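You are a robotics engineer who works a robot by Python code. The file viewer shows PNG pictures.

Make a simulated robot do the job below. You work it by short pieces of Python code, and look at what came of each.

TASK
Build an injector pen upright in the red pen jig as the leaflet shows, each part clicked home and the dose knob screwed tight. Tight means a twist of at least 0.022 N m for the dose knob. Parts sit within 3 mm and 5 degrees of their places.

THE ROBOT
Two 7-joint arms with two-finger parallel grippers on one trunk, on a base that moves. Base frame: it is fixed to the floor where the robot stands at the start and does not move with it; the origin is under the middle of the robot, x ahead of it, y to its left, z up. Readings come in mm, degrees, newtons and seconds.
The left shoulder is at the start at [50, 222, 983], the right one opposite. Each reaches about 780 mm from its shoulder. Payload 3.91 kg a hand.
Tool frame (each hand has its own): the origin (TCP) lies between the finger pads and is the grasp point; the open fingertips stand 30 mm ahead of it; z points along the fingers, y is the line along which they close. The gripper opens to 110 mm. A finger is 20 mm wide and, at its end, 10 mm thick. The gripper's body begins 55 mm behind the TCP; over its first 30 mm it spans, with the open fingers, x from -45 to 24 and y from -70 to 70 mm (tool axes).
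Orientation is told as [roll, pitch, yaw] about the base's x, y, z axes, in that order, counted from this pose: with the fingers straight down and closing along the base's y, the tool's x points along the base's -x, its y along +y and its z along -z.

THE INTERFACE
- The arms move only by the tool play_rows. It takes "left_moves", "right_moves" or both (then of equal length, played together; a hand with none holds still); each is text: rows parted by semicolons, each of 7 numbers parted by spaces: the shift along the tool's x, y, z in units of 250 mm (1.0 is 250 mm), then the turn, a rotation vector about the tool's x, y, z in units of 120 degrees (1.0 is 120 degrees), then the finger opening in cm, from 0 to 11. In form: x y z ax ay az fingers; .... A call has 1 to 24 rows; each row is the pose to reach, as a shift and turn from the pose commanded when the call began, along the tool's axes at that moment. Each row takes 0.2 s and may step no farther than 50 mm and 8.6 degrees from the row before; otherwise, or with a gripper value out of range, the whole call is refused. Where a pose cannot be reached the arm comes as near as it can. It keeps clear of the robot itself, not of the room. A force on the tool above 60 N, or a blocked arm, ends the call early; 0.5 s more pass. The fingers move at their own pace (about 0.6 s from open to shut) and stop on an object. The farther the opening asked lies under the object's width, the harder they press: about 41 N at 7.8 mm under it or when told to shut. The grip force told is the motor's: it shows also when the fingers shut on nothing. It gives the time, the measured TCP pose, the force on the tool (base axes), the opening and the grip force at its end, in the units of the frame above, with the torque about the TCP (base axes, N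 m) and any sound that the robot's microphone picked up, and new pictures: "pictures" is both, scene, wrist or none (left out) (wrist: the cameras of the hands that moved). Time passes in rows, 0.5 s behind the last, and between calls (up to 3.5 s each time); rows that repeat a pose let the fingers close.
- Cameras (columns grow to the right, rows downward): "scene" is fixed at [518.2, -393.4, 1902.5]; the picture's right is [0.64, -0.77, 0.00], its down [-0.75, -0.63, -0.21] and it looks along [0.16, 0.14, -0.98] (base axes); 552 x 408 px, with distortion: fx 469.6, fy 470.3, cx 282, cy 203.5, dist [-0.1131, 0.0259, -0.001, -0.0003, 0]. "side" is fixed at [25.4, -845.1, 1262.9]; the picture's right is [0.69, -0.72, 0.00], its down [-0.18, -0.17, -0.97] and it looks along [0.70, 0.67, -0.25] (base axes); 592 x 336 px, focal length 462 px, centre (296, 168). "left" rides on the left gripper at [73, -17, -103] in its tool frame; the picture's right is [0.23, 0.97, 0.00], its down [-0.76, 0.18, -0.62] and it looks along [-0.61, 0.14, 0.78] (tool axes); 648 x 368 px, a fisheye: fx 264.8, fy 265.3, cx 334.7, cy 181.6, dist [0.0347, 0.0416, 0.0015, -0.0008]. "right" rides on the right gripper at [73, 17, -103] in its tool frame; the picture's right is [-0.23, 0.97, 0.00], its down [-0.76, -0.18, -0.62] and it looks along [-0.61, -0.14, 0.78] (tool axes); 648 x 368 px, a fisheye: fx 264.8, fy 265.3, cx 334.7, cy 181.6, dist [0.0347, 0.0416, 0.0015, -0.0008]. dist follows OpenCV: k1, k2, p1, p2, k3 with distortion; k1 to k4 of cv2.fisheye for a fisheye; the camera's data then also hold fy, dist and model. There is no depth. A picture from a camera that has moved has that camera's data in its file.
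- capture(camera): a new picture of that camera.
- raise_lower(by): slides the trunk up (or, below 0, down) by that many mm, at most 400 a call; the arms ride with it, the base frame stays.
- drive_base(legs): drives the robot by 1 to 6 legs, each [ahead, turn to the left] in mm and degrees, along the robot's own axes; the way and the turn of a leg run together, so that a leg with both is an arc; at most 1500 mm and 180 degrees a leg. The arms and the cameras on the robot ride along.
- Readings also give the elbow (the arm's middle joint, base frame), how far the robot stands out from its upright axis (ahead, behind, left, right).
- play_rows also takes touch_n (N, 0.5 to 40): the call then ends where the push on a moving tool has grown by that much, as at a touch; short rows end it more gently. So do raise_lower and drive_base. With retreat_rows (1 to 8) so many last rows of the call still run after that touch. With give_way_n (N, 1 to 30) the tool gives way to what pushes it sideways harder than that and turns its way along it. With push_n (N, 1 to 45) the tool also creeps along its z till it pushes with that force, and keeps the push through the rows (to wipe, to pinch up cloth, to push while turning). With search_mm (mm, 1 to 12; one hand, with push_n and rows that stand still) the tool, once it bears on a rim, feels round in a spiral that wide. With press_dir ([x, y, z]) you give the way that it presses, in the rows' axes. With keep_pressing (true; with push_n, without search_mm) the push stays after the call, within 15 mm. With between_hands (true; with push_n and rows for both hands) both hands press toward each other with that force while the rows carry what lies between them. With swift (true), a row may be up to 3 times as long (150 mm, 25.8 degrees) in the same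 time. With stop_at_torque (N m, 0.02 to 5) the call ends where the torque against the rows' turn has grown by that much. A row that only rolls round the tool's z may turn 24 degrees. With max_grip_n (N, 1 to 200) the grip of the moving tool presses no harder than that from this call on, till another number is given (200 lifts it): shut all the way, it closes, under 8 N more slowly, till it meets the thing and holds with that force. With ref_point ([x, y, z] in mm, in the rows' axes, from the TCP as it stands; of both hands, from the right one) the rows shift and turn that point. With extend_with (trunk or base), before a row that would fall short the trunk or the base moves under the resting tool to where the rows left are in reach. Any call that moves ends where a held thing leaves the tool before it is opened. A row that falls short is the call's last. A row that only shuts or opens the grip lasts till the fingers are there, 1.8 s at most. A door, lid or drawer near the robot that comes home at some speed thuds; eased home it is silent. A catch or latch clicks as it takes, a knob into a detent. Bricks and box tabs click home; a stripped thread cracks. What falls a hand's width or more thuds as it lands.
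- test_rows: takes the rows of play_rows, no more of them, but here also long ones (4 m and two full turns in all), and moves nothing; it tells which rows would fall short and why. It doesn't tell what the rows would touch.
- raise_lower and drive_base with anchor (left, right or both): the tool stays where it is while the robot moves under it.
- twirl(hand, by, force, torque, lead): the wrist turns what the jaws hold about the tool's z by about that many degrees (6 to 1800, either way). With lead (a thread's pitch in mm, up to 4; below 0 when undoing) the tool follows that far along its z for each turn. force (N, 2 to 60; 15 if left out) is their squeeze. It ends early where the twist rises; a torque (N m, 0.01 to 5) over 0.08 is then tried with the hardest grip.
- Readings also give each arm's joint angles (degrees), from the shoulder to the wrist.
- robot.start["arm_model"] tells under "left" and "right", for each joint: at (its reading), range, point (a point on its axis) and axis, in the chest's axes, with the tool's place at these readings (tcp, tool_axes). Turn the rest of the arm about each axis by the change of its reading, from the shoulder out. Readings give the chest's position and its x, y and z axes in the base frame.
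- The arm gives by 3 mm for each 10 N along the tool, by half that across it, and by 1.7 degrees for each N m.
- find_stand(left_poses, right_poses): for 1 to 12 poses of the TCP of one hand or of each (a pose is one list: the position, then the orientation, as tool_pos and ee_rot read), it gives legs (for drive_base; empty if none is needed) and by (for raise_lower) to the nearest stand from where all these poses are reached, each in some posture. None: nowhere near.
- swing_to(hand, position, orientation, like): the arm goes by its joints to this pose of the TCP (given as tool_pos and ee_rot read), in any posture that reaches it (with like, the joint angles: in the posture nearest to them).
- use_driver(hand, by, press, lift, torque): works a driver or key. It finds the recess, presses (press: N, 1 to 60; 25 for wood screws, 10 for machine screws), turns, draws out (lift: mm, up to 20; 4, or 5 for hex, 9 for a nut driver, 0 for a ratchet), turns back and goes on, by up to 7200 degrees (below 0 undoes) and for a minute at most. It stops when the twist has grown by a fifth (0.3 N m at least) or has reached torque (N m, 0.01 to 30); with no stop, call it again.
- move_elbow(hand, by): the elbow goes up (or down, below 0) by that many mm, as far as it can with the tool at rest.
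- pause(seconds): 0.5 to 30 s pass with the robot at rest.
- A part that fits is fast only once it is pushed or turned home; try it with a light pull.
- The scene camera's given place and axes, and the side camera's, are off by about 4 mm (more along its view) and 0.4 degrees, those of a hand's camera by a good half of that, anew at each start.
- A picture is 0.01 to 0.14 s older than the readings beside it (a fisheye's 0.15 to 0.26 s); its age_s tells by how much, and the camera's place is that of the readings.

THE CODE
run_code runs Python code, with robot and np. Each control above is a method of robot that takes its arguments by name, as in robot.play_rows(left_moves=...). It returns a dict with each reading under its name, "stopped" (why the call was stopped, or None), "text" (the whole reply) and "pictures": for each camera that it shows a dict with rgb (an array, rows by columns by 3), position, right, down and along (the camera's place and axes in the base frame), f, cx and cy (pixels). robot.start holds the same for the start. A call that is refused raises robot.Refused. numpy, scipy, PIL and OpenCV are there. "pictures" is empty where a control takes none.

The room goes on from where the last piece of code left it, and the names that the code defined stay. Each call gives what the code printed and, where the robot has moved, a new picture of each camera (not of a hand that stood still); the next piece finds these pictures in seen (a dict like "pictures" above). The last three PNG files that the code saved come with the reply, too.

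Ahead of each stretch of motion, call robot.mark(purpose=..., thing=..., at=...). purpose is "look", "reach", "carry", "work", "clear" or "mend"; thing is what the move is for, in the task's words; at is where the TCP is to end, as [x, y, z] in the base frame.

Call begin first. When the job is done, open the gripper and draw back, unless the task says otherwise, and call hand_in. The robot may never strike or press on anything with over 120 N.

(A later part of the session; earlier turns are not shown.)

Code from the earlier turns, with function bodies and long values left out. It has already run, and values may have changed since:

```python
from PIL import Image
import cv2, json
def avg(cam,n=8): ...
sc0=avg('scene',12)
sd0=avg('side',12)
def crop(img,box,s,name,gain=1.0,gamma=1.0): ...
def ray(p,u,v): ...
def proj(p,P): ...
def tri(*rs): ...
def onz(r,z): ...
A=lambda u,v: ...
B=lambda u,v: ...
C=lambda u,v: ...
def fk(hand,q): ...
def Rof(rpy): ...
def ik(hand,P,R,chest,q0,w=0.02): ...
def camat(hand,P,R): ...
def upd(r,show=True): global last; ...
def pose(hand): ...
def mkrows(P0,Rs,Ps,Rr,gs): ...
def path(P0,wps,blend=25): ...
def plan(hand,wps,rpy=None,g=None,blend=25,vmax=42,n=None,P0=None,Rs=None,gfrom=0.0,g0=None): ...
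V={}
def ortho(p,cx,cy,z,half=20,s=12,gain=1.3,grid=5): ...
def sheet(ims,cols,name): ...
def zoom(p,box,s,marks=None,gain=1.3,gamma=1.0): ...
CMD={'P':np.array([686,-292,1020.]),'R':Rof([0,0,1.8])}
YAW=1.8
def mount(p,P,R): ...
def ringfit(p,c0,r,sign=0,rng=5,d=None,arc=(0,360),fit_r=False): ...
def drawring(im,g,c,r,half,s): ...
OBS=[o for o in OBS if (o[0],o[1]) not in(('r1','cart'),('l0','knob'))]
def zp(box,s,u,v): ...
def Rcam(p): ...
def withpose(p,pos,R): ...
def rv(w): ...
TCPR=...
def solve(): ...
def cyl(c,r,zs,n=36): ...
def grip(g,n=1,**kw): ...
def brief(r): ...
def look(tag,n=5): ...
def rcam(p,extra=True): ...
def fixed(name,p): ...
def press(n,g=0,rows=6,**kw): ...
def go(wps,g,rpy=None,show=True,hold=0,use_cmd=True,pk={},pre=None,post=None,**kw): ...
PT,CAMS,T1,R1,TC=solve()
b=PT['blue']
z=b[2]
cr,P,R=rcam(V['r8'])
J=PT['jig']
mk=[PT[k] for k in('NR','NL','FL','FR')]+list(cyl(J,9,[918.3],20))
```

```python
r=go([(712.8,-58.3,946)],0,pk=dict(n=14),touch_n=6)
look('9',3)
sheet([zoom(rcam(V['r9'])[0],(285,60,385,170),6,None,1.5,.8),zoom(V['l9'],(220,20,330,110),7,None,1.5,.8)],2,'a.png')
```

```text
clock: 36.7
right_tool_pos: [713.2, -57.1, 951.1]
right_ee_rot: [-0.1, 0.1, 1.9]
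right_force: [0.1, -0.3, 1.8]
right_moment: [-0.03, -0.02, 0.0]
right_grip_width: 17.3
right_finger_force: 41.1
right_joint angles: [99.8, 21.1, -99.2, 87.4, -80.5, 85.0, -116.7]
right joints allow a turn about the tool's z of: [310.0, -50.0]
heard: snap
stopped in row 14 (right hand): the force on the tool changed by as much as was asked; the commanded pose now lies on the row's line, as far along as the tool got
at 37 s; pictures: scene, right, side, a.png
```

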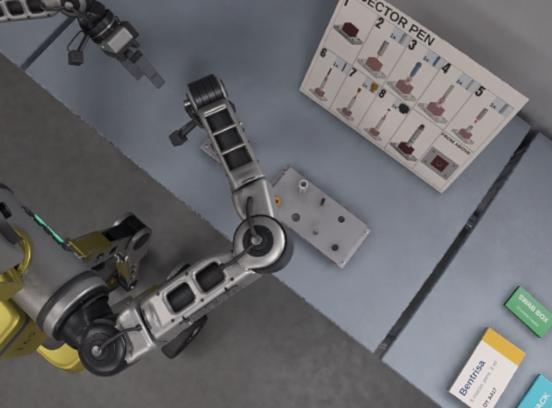

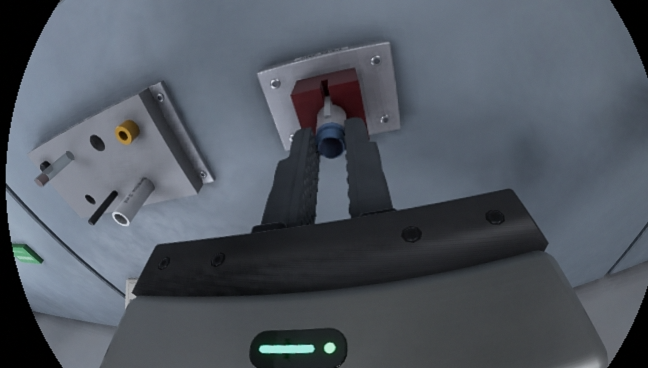

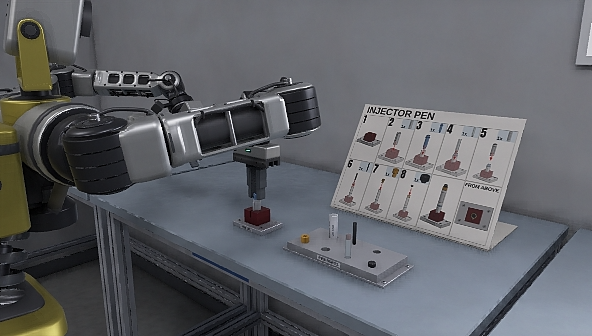

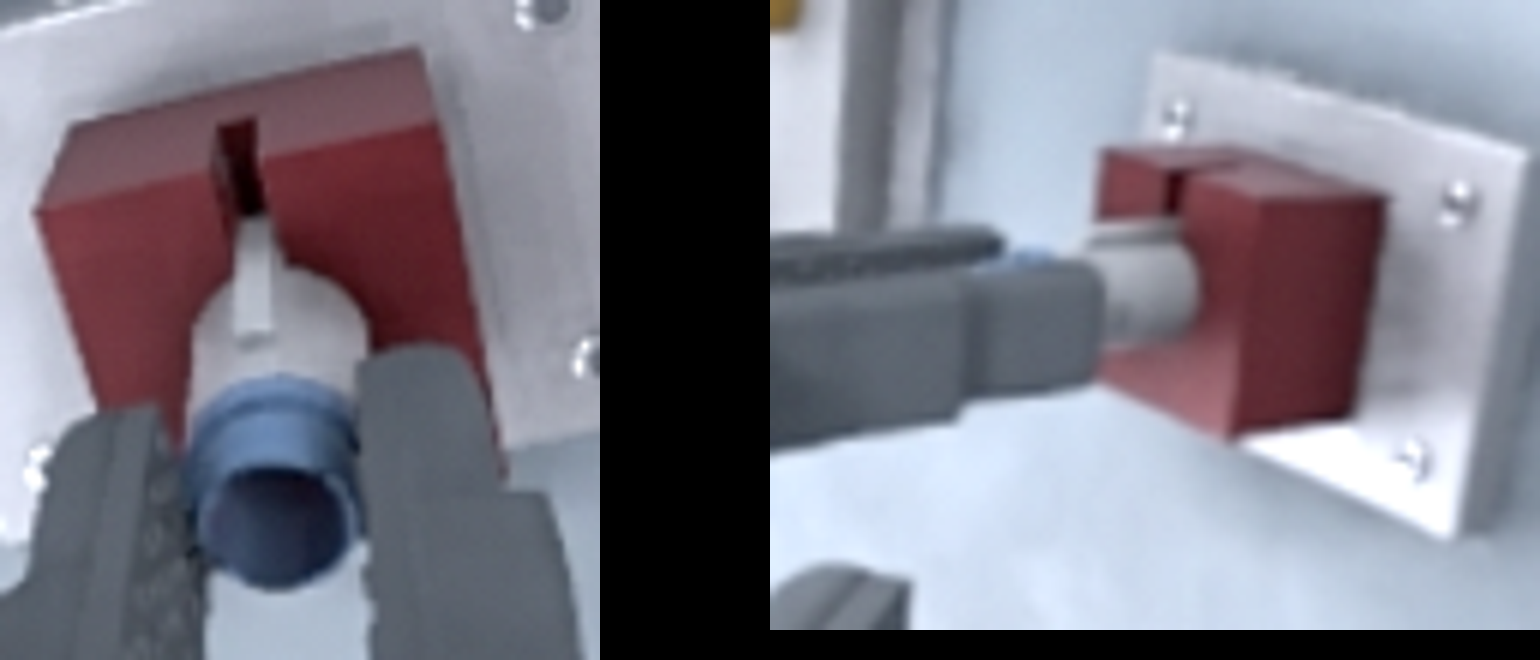

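```python
CMD['P'][2]=950.6
robot.mark(purpose='clear',thing='blue cartridge holder',at=[712.8,-58.3,951])
grip(27)
robot.mark(purpose='reach',thing='glass cartridge',at=[692.3,-346.6,939.5])
r=go([(712.8,-58.3,990),(692.1,-346.5,990),(692.1,-346.5,939.5)],27,pk=dict(blend=[22,32],vmax=38))
look('10',6)
cr,P,R=rcam(V['r10']);print(P)
c,rr,q=ringfit(cr,PT['cart'],5.6,0,rng=2,fit_r=True);print(c,rr,R.T@(c-P))
J=PT['jig']
sheet([zoom(cr,(300,90,370,170),10,cyl(c,rr,[c[2],869.5],16),1.6,.8),zoom(fixed('l1',V['l10']),(230,35,300,95),11,list(cyl(J,9,[918.3],20))+list(cyl(J,7.2,[930],20))+[PT[k] for k in('NR','NL','FL','FR')],1.4,.8)],2,'a.png')
```

```text
clock: 37.3
right_tool_pos: [712.9, -57.8, 948.9]
right_ee_rot: [-0.1, 0.1, 1.9]
right_force: [-0.9, 0.2, 0.3]
right_mean force: [0.14, -0.18, 0.5]
right_moment: [0.02, 0.01, 0.02]
right_grip_width: 27.2
right_finger_force: 0.1
right_joint angles: [99.7, 21.1, -99.2, 87.4, -80.6, 84.9, -116.7]
right joints allow a turn about the tool's z of: [310.0, -50.0]
clock: 40.4
right_tool_pos: [692.9, -345.4, 938.5]
right_ee_rot: [-0.1, 0.3, 2.1]
right_force: [-0.4, -0.6, -0.6]
right_moment: [0.04, -0.03, 0.0]
right_grip_width: 27.2
right_finger_force: 0.0
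right_joint angles: [102.4, 64.2, -103.3, 96.9, -84.9, 87.4, -149.9]
right joints allow a turn about the tool's z of: [320.0, -20.0]
[ 693.51841676 -345.01517918  938.99516761]
[ 692.00403785 -345.13061202  918.15482469] 5.1956874414607075 [ 1.43452031 -0.05125057 20.84624874]
at 40 s; pictures: scene, right, side, a.png
```

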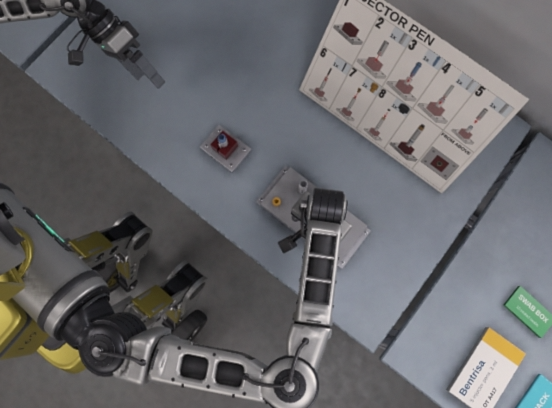

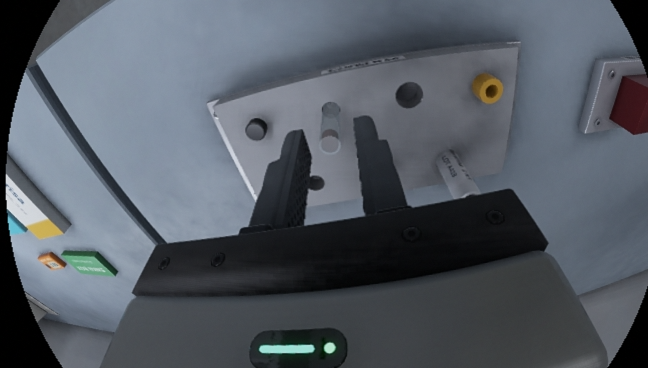

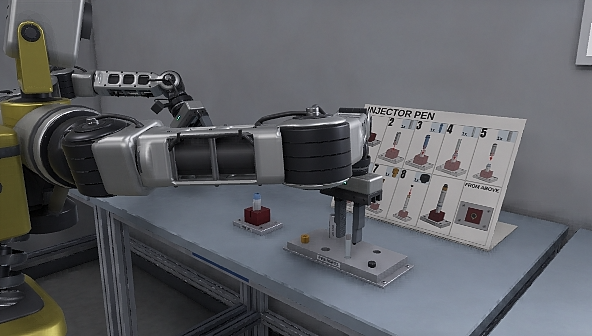

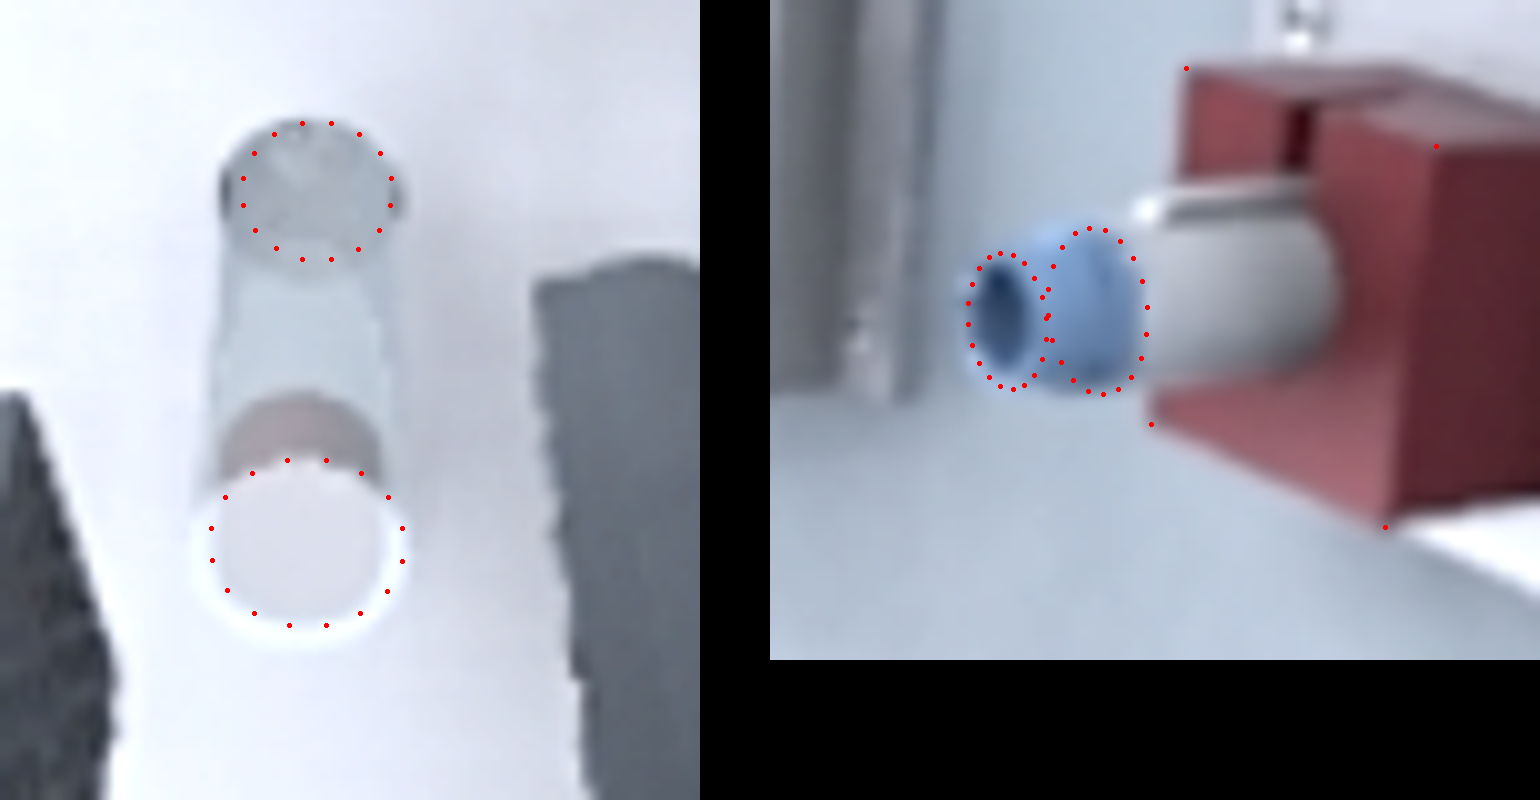

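```python
r=grip(0,max_grip_n=18)
if 9<r['right_grip_width']<13:
    robot.mark(purpose='carry',thing='glass cartridge into the blue holder',at=[713.6,-58.3,960])
    r=go([(692.1,-346.5,1038),(713.4,-58.5,1038),(713.4,-58.5,1024)],0,pk=dict(blend=[45,30],vmax=38))
    look('11',8)
    cr,P,R=rcam(V['r11']);print(P)
    mk=[PT[k] for k in('NR','NL','FL','FR')]+list(cyl(J,7.2,[930],20))
    sheet([zoom(cr,(297,45,367,165),8,mk,1.5,.8),zoom(fixed('l1',V['l11']),(195,40,290,95),10,mk,1.4,.8)],2,'a.png')
```

```text
clock: 41.5
right_tool_pos: [692.9, -345.5, 938.4]
right_ee_rot: [0.0, 0.1, 1.9]
right_force: [0.7, 1.3, 0.5]
right_mean force: [0.2, -0.02, 0.2]
right_moment: [0.0, 0.02, 0.02]
right_grip_width: 10.4
right_finger_force: 15.3
right_joint angles: [102.4, 64.2, -103.3, 96.9, -84.9, 87.4, -149.9]
right joints allow a turn about the tool's z of: [320.0, -20.0]
clock: 44.7
right_tool_pos: [713.4, -58.4, 1024.9]
right_ee_rot: [-0.1, 0.2, 1.9]
right_force: [0.1, -0.4, 0.2]
right_moment: [0.0, 0.03, -0.03]
right_grip_width: 10.4
right_finger_force: 15.4
right_joint angles: [106.5, 20.4, -95.3, 84.3, -74.6, 92.2, -118.3]
right joints allow a turn about the tool's z of: [310.0, -50.0]
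[ 714.13588145  -57.95049627 1024.09876989]
at 45 s; pictures: scene, right, side, a.png
```

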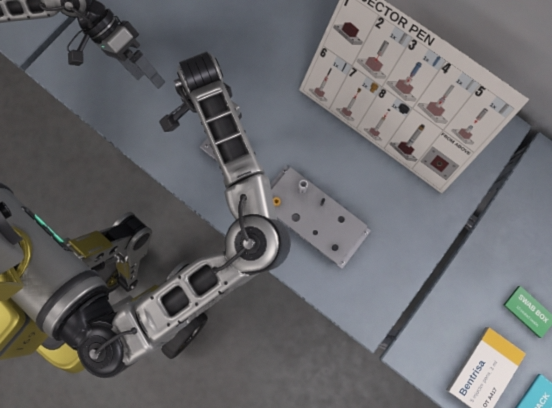

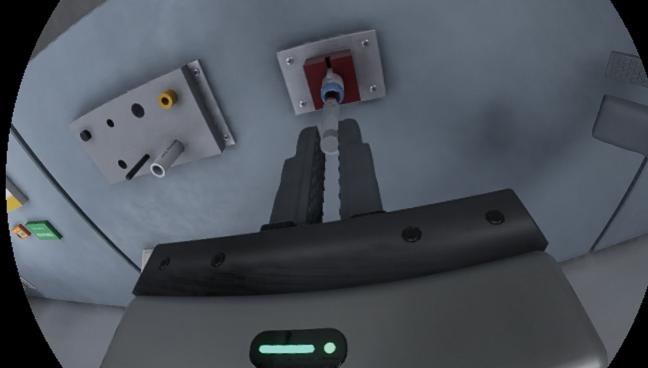

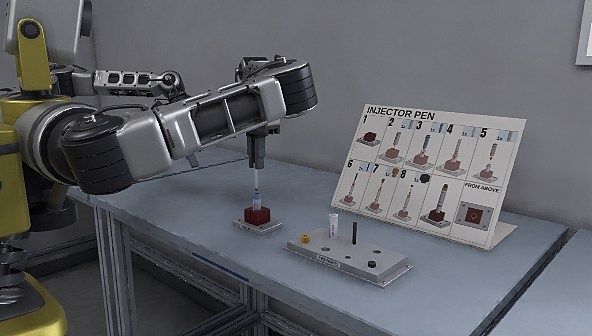

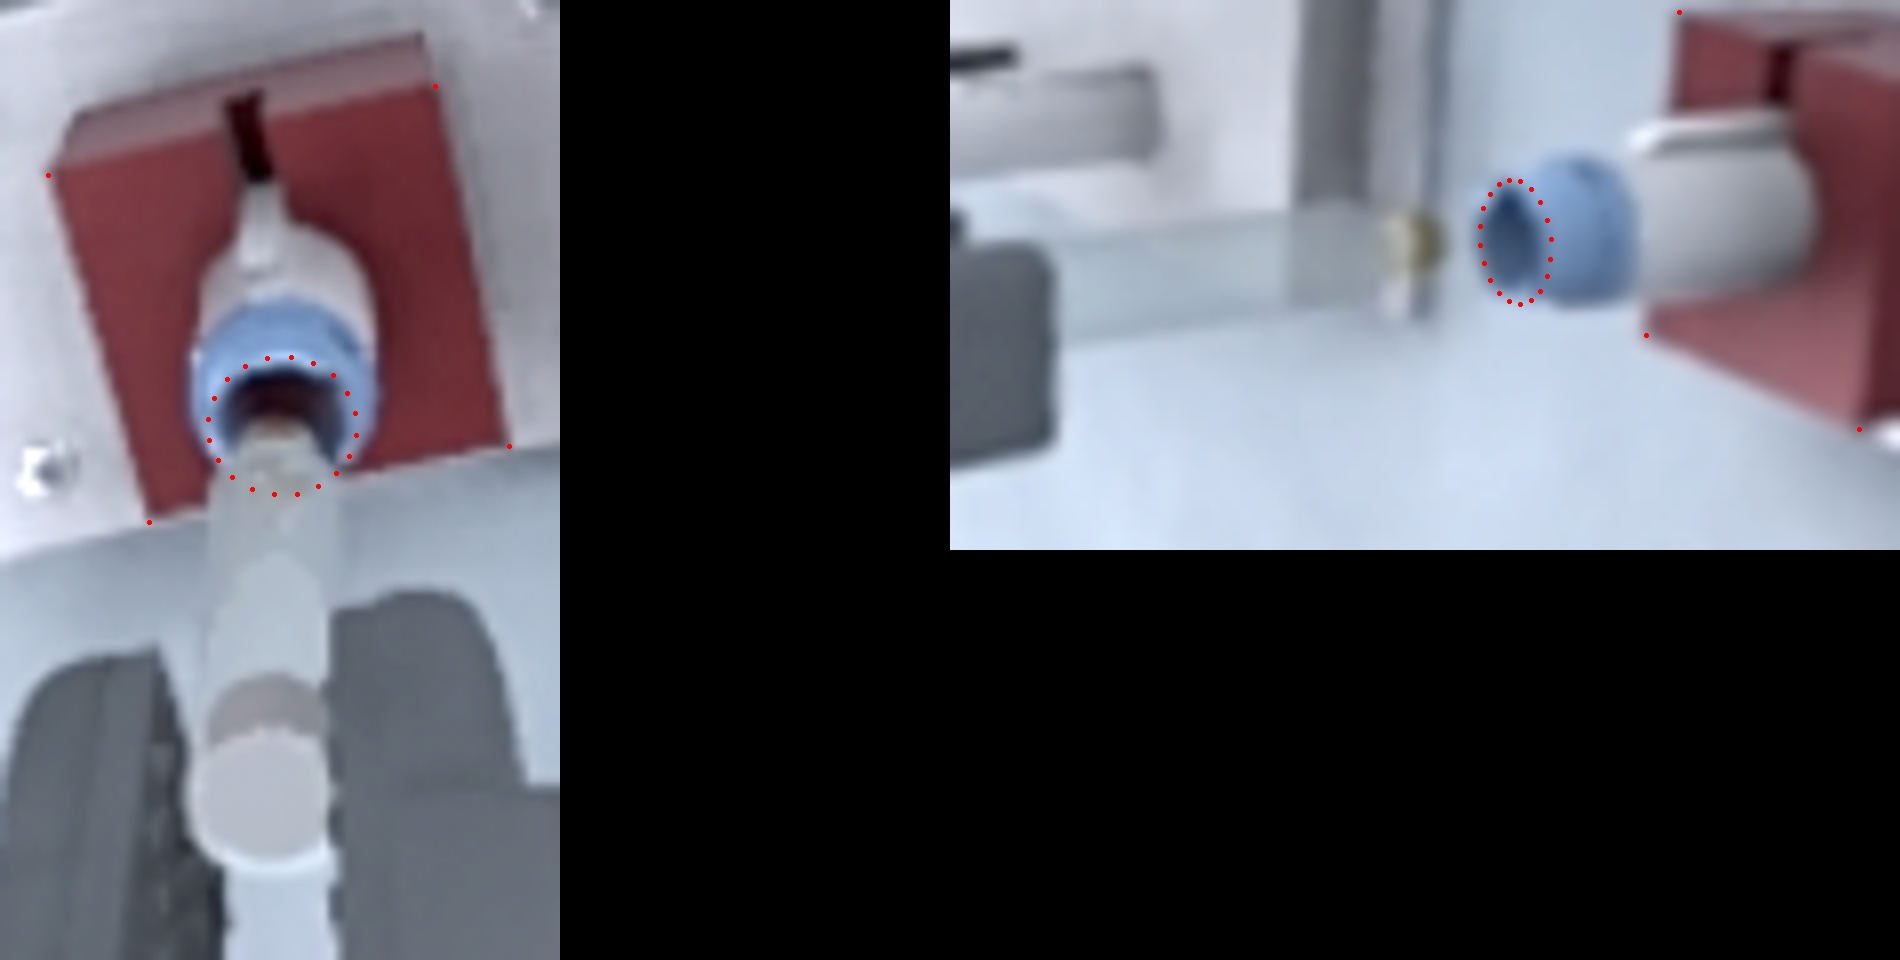

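```python
r=go([(713.9,-58.0,1018),(713.6,-58.1,959)],0,pk=dict(n=16,blend=3),touch_n=5)
look('12',4)
sheet([zoom(rcam(V['r12'])[0],(285,60,385,170),6,None,1.5,.8),zoom(V['l12'],(210,30,320,110),7,None,1.5,.8)],2,'a.png')
```

```text
clock: 48.9
right_tool_pos: [713.5, -58.2, 962.3]
right_ee_rot: [0.0, 0.1, 1.9]
right_force: [1.2, 0.3, 1.0]
right_moment: [-0.01, 0.0, 0.0]
right_grip_width: 10.4
right_finger_force: 15.4
right_joint angles: [100.5, 21.0, -98.3, 87.0, -79.9, 86.2, -116.9]
right joints allow a turn about the tool's z of: [310.0, -50.0]
stopped in row 16 (right hand): the force on the tool changed by as much as was asked; the commanded pose now lies on the row's line, as far along as the tool got
at 49 s; pictures: scene, right, side, a.png
```

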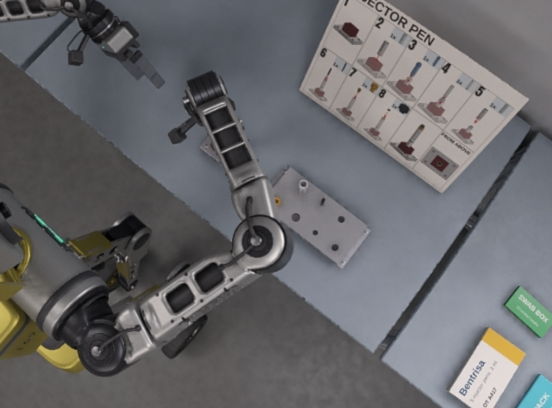

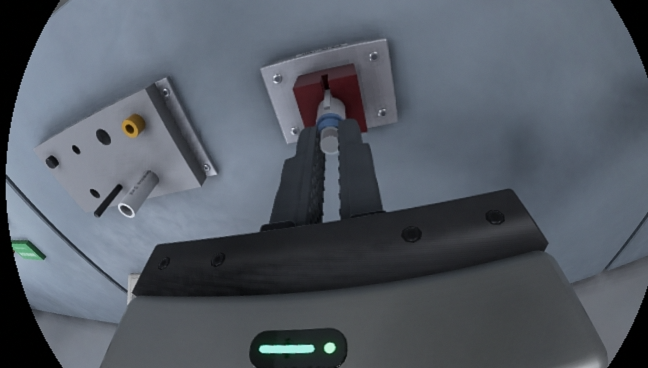

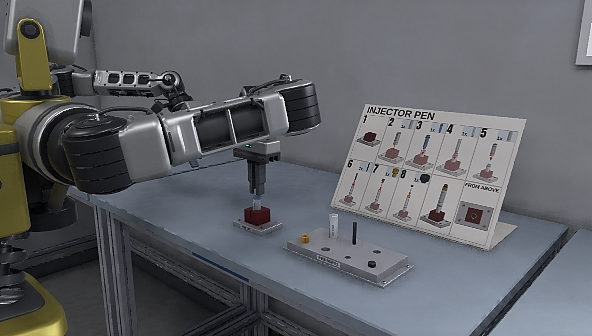

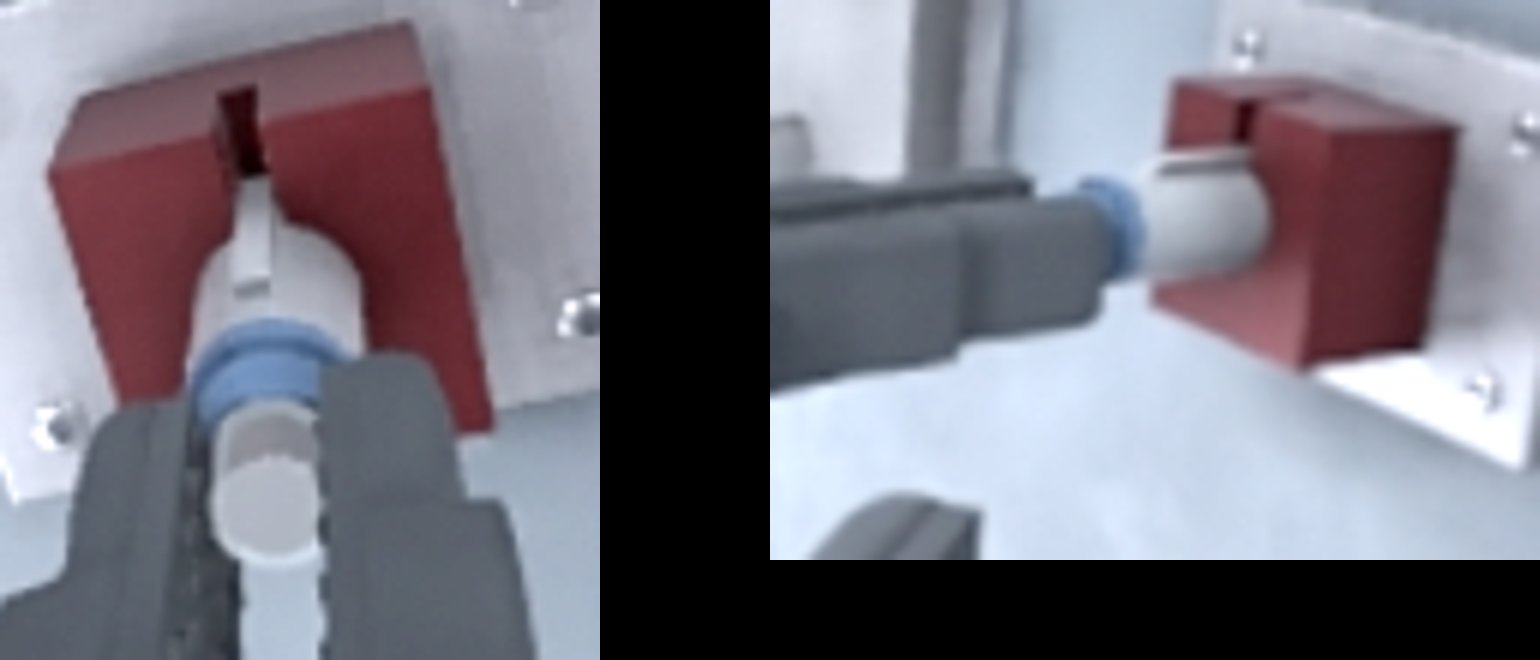

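```python
CMD['P'][2]=961.5
r=grip(24)
look('13',4)
sheet([zoom(rcam(V['r13'])[0],(285,60,385,170),6,None,1.5,.8),zoom(V['l13'],(210,30,320,110),7,None,1.5,.8)],2,'a.png')
zoom(V['s13'],(235,170,280,230),14,None,1.5).save('b.png')
```

```text
clock: 49.4
right_tool_pos: [713.4, -58.1, 962.1]
right_ee_rot: [0.0, 0.1, 1.9]
right_force: [-0.6, 0.4, 0.4]
right_mean force: [0.11, 0.04, 0.44]
right_moment: [-0.01, 0.0, 0.01]
right_grip_width: 24.6
right_finger_force: 0.0
right_joint angles: [100.5, 21.0, -98.3, 87.0, -79.9, 86.2, -116.9]
right joints allow a turn about the tool's z of: [310.0, -50.0]
at 49 s; pictures: scene, right, side, a.png, b.png
```

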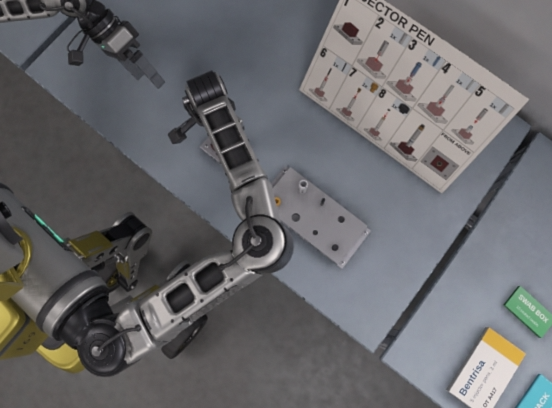

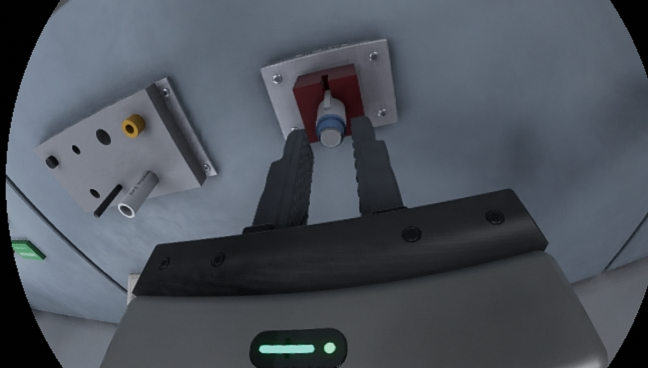

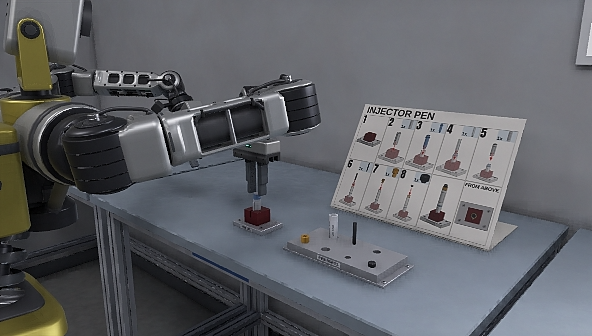

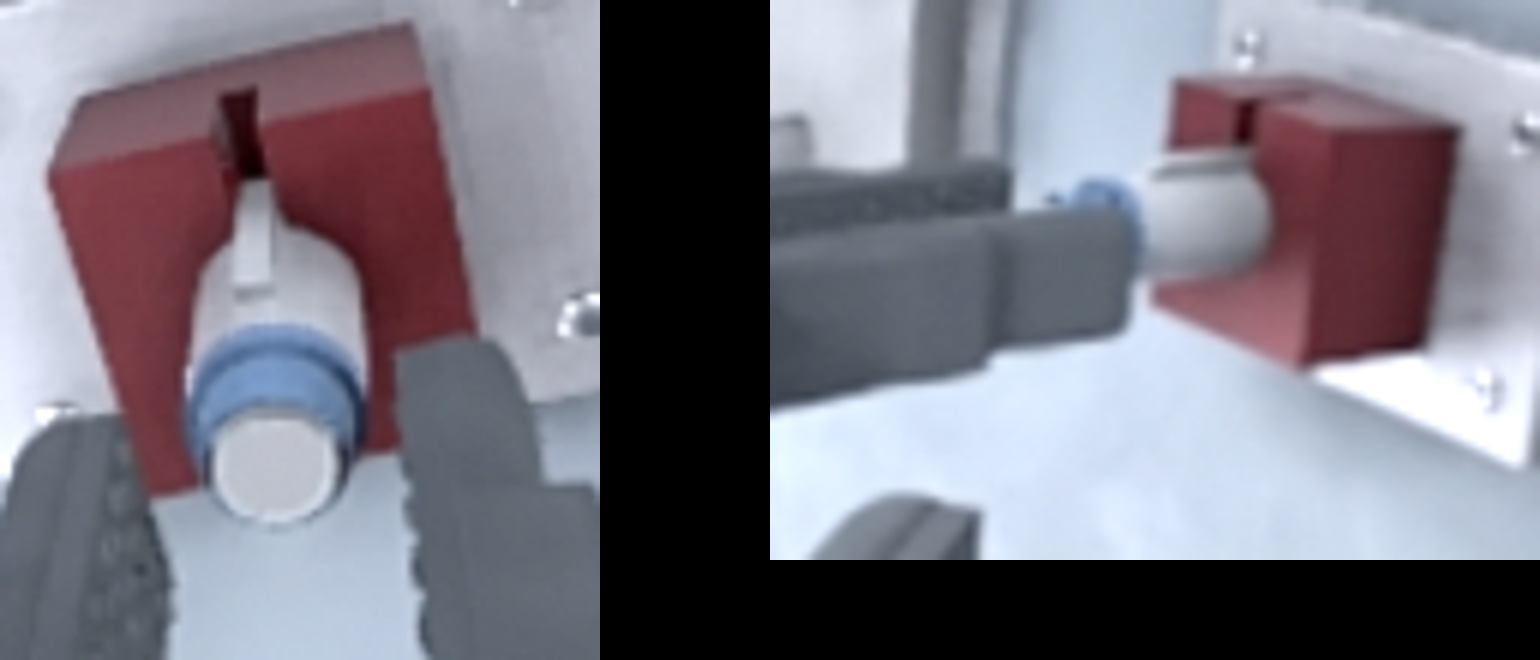

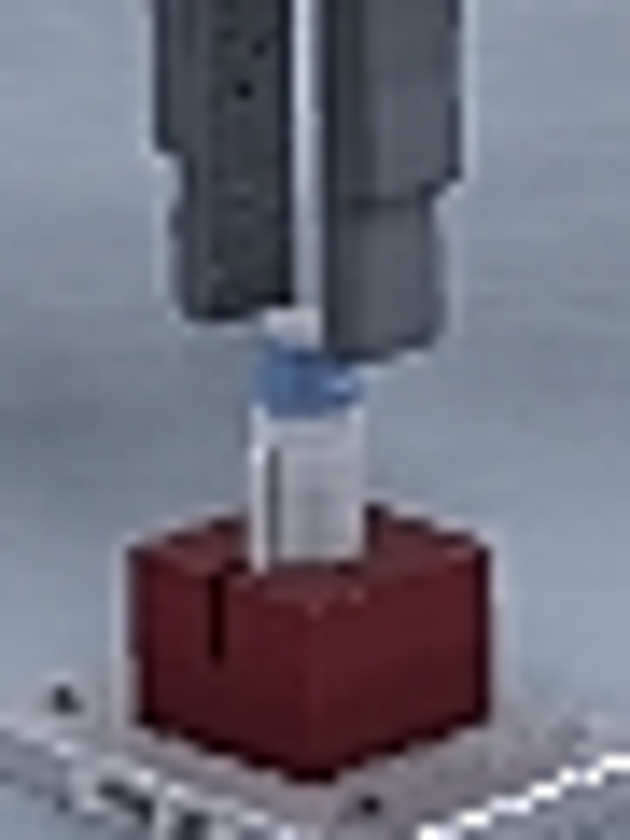

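```python
robot.mark(purpose='work',thing='press the glass cartridge home in the holder',at=[713.6,-58.1,960])
CMD['P'][2]=962
r=go([(713.6,-58.1,968)],24,pk=dict(n=2),post=0,max_grip_n=15)
r=go([(713.6,-58.1,955)],0,pk=dict(n=10),touch_n=12)
look('14',4)
sheet([zoom(rcam(V['r14'])[0],(285,60,385,170),6,None,1.5,.8),zoom(V['l14'],(210,30,320,110),7,None,1.5,.8)],2,'a.png')
```

```text
clock: 51.6
right_tool_pos: [713.6, -58.0, 967.8]
right_ee_rot: [0.0, 0.1, 1.9]
right_force: [-0.5, 0.0, 0.1]
right_moment: [0.0, 0.02, 0.02]
right_grip_width: 0.2
right_finger_force: 31.2
right_joint angles: [101.0, 21.1, -97.9, 86.9, -79.5, 86.8, -117.0]
right joints allow a turn about the tool's z of: [310.0, -50.0]
clock: 53.9
right_tool_pos: [714.1, -57.9, 963.9]
right_ee_rot: [0.0, 0.1, 1.9]
right_force: [-0.4, 0.7, 1.2]
right_moment: [0.01, -0.03, -0.02]
right_grip_width: 0.2
right_finger_force: 32.2
right_joint angles: [100.6, 20.9, -98.0, 86.7, -79.9, 86.5, -117.1]
right joints allow a turn about the tool's z of: [310.0, -50.0]
stopped in row 9 (right hand): the force on the tool changed by as much as was asked; the commanded pose now lies on the row's line, as far along as the tool got
at 54 s; pictures: scene, right, side, a.png
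```

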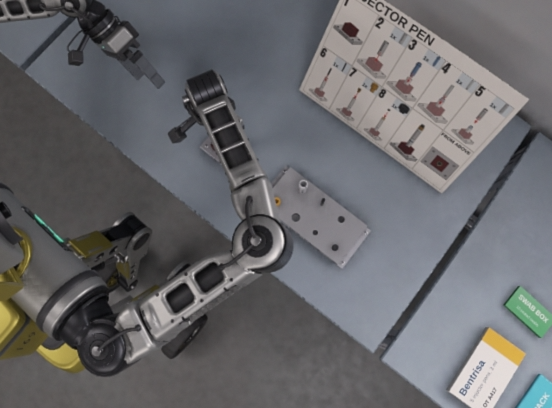

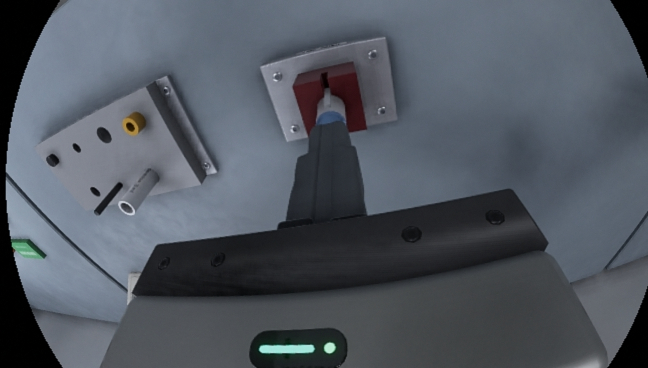

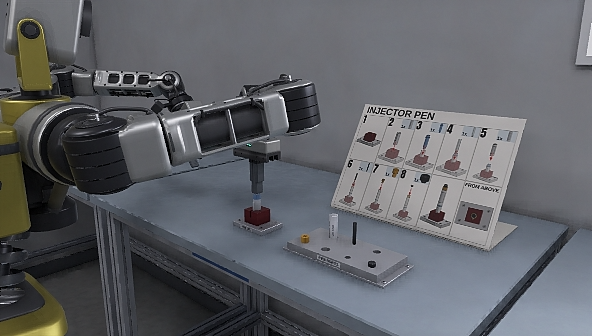

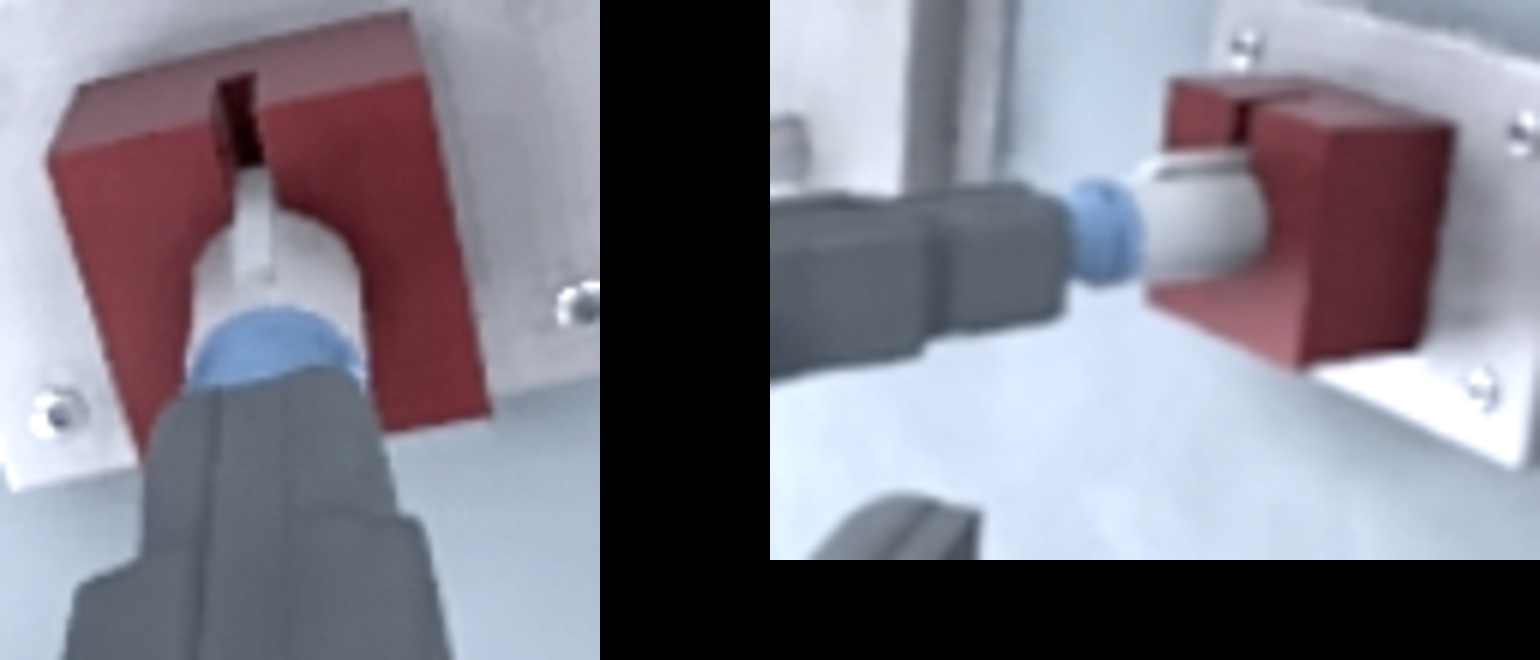

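```python
ims=[]
top8=1011.5-19.8; top11=1024.3-21
mk=np.concatenate([cyl(J,7.3,[top8-54],16),cyl(J,4,[top8-65],12)])
ims.append(zoom(fixed('l1',V['l8']),(225,48,270,80),20,mk,1.4,.9))
mk=np.concatenate([cyl((713.2,-58.6),5.6,[top11-64],16)])
ims.append(zoom(fixed('l1',V['l11']),(215,50,260,82),20,mk,1.4,.9))
sheet(ims,2,'a.png')
ims=[zoom(fixed('side',V['s8']),(240,165,275,215),16,np.concatenate([cyl(J,7.3,[top8-54],8),cyl(J,4,[top8-65],8)]),1.4),zoom(fixed('side',V['s11']),(240,160,275,210),16,cyl((713.2,-58.6),5.6,[top11-64],8),1.4)]
sheet(ims,2,'b.png')
# leaflet rectified
def leaf(p,u0,u1,v0,v1,s=5):
    O=np.array([936.7,-97.5,858.9]);ex=np.array([951.6,-515.2,852.7])-O;ey=np.array([1101.2,-510.2,1114.7])-np.array([951.6,-515.2,852.7])
    ex/=np.linalg.norm(ex);ey/=np.linalg.norm(ey)
    U,W=np.meshgrid(np.arange(u0,u1,1/s),np.arange(v1,v0,-1/s))
    uv=proj(p,O+U.reshape(-1,1)*ex+W.reshape(-1,1)*ey).astype(np.float32)
    return Image.fromarray(np.clip(cv2.remap(p['rgb'],uv[:,0].reshape(U.shape),uv[:,1].reshape(U.shape),cv2.INTER_CUBIC)*1.25,0,255).astype(np.uint8))
sheet([leaf(sc0,160,420,130,275,5),leaf(sd0,160,420,130,275,5)],1,'c.png')
```

```text
at 54 s; pictures: a.png, b.png, c.png
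```

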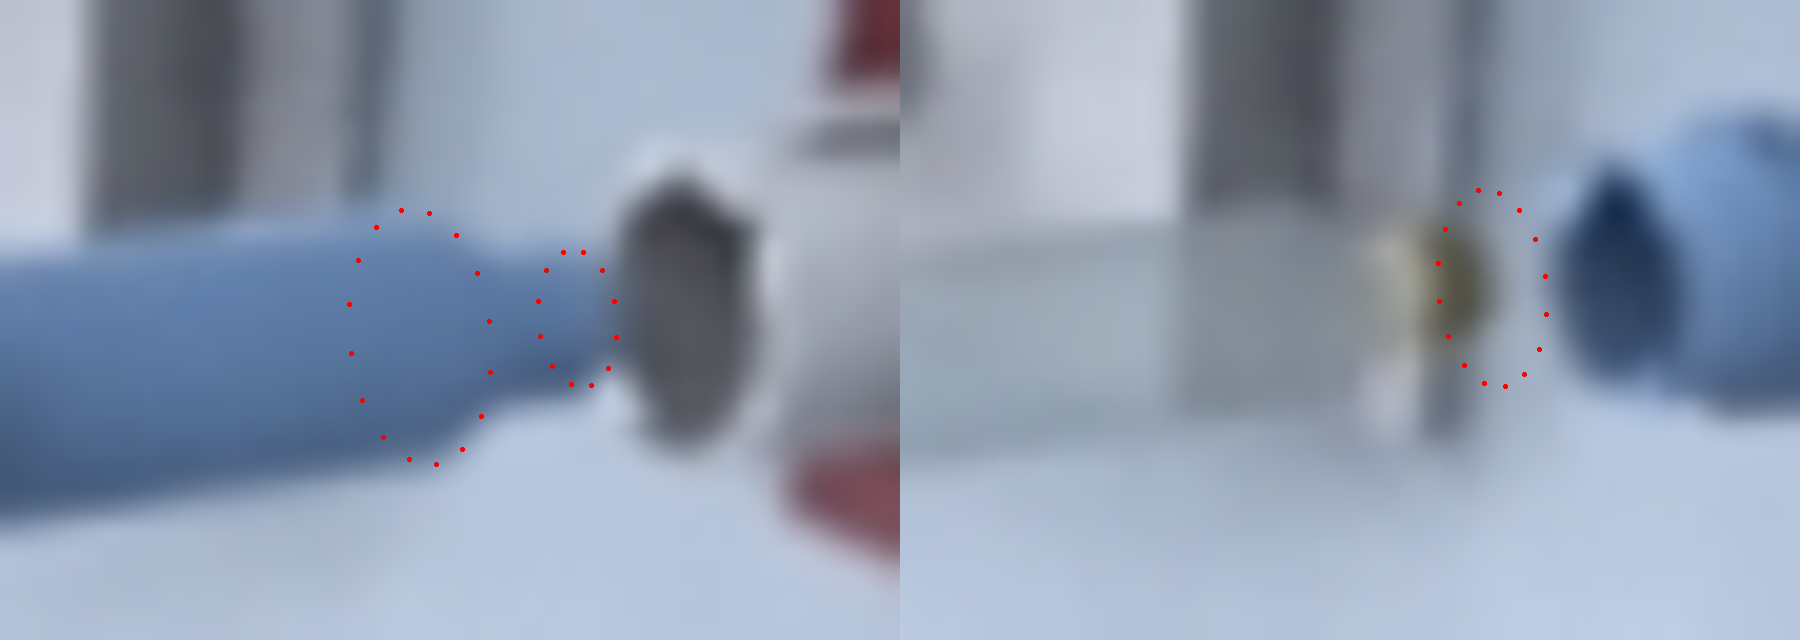

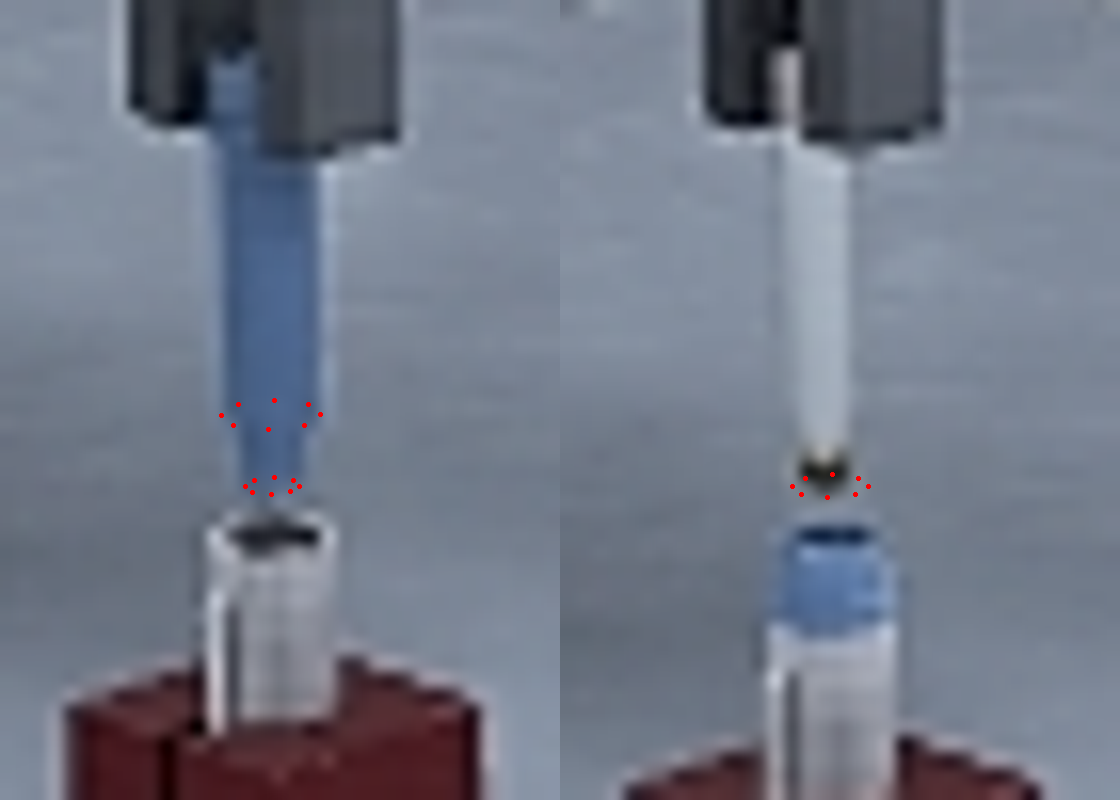

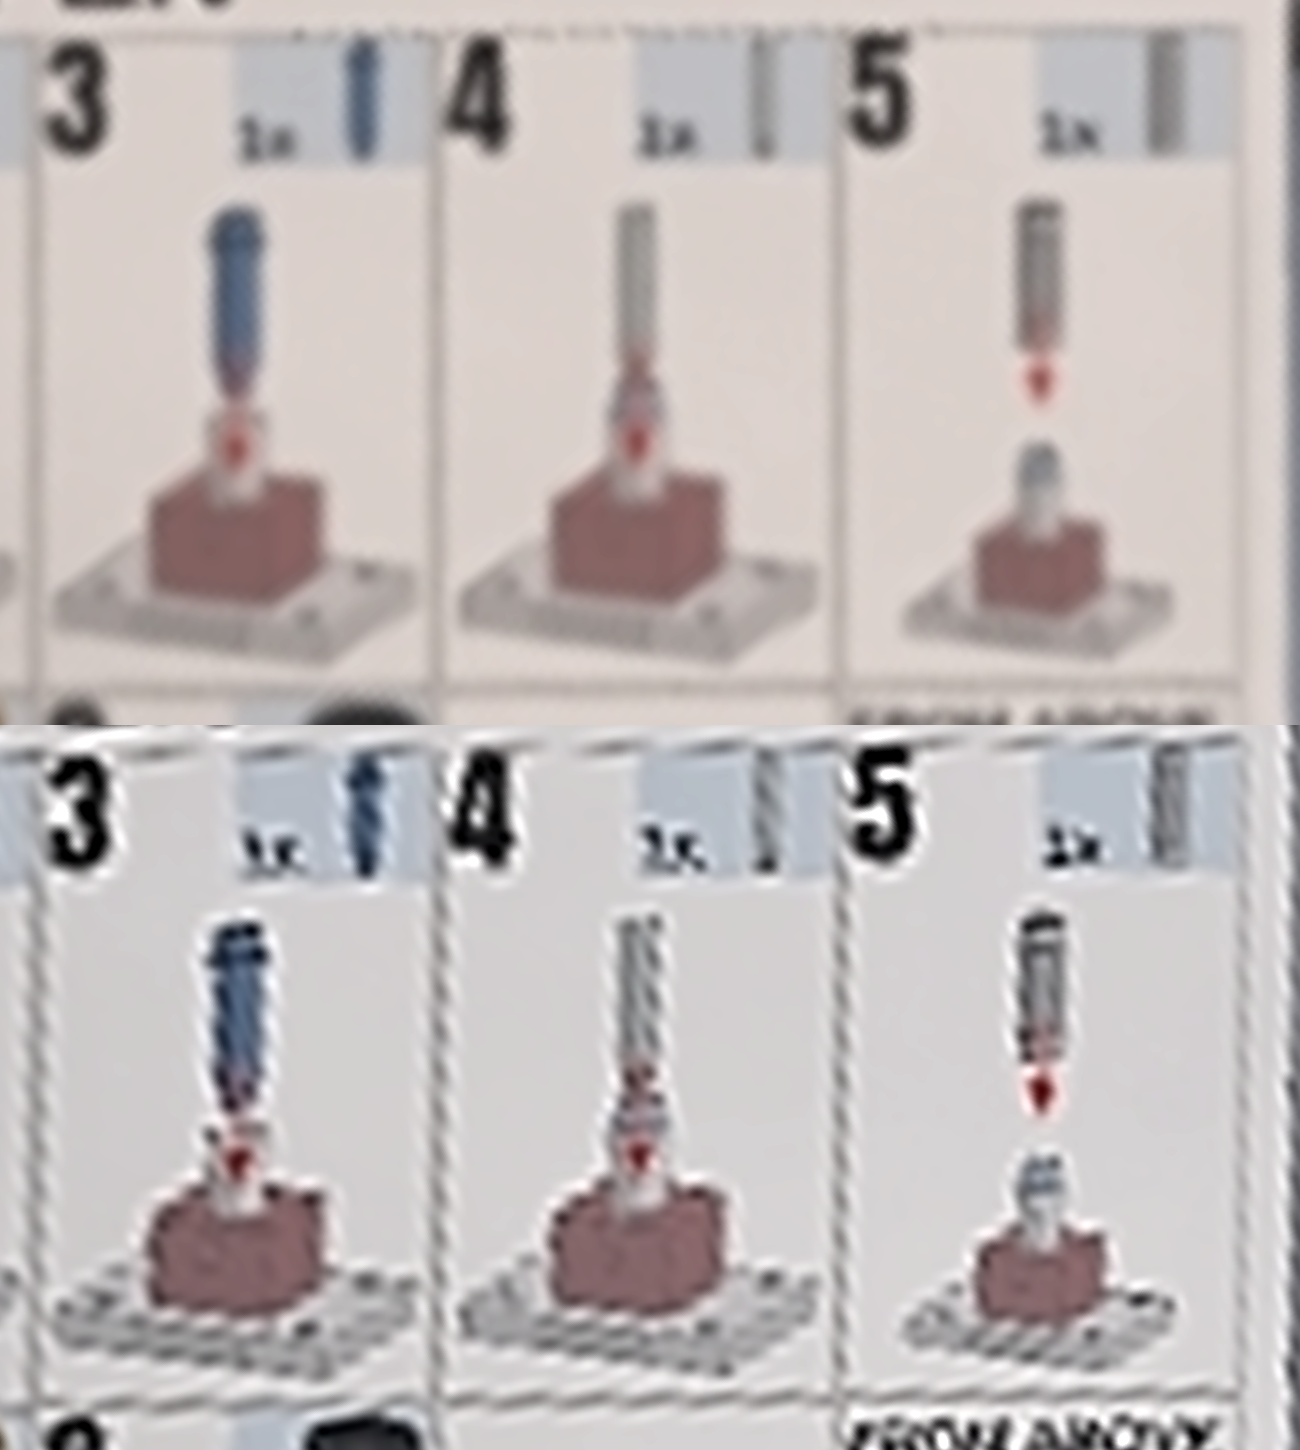

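```python
CMD['P'][2]=963.7
r=go([(713.6,-58.1,951.5)],0,pk=dict(n=6),touch_n=20)
```

```text
clock: 55.7
right_tool_pos: [713.6, -57.0, 963.8]
right_ee_rot: [-0.1, 0.0, 1.9]
right_force: [0.0, -0.9, 2.8]
right_moment: [-0.04, 0.02, -0.01]
right_grip_width: 0.2
right_finger_force: 31.7
right_joint angles: [100.4, 20.8, -97.8, 86.6, -80.0, 86.7, -117.0]
right joints allow a turn about the tool's z of: [310.0, -50.0]
stopped in row 6 (right hand): the force on the tool changed by as much as was asked; the commanded pose now lies on the row's line, as far along as the tool got
at 56 s; pictures: scene, side
```

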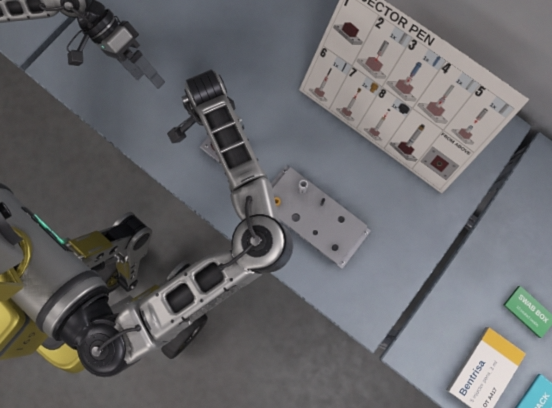

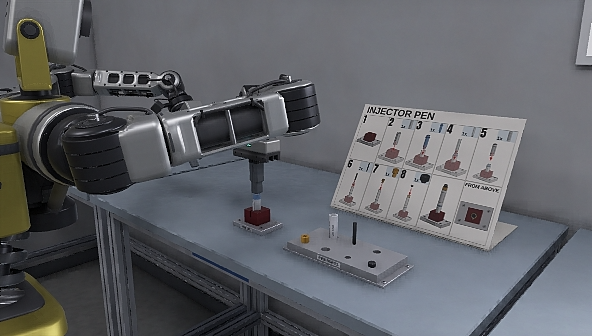

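```python
CMD['P'][2]=963.0
robot.mark(purpose='reach',thing='white pen body',at=[750,-262.5,928])
r=go([(713.6,-58.1,988),(749.5,-262.4,988),(749.5,-262.4,928)],34,pk=dict(blend=[24,30],vmax=36))
look('15',6)
cr,P,R=rcam(V['r15']);print(P)
c,rr,q=ringfit(cr,PT['body'],6.6,1,rng=2,fit_r=True);print(c,rr,R.T@(c-P))
sheet([zoom(cr,(295,90,370,185),9,np.concatenate([cyl(c,9,[c[2],869.5],16)]),1.4,.8),zoom(fixed('l1',V['l15']),(230,35,300,95),11,list(cyl(J,9,[918.3],20))+list(cyl(J,7.2,[930],20))+[PT[k] for k in('NR','NL','FL','FR')],1.4,.8)],2,'a.png')
```

```text
clock: 58.3
right_tool_pos: [750.0, -261.6, 927.4]
right_ee_rot: [-0.1, 0.1, 1.9]
right_force: [-0.3, 0.2, 0.0]
right_moment: [-0.04, -0.02, -0.01]
right_grip_width: 33.9
right_finger_force: 0.1
right_joint angles: [95.8, 46.4, -99.6, 85.3, -85.6, 85.1, -143.5]
right joints allow a turn about the tool's z of: [310.0, -20.0]
[ 750.65377077 -261.44765567  927.98910611]
[ 749.8473921  -262.35670274  919.88801309] 6.75928387692624 [ 0.82007078 -0.86402252  8.10464498]
at 58 s; pictures: scene, right, side, a.png
```

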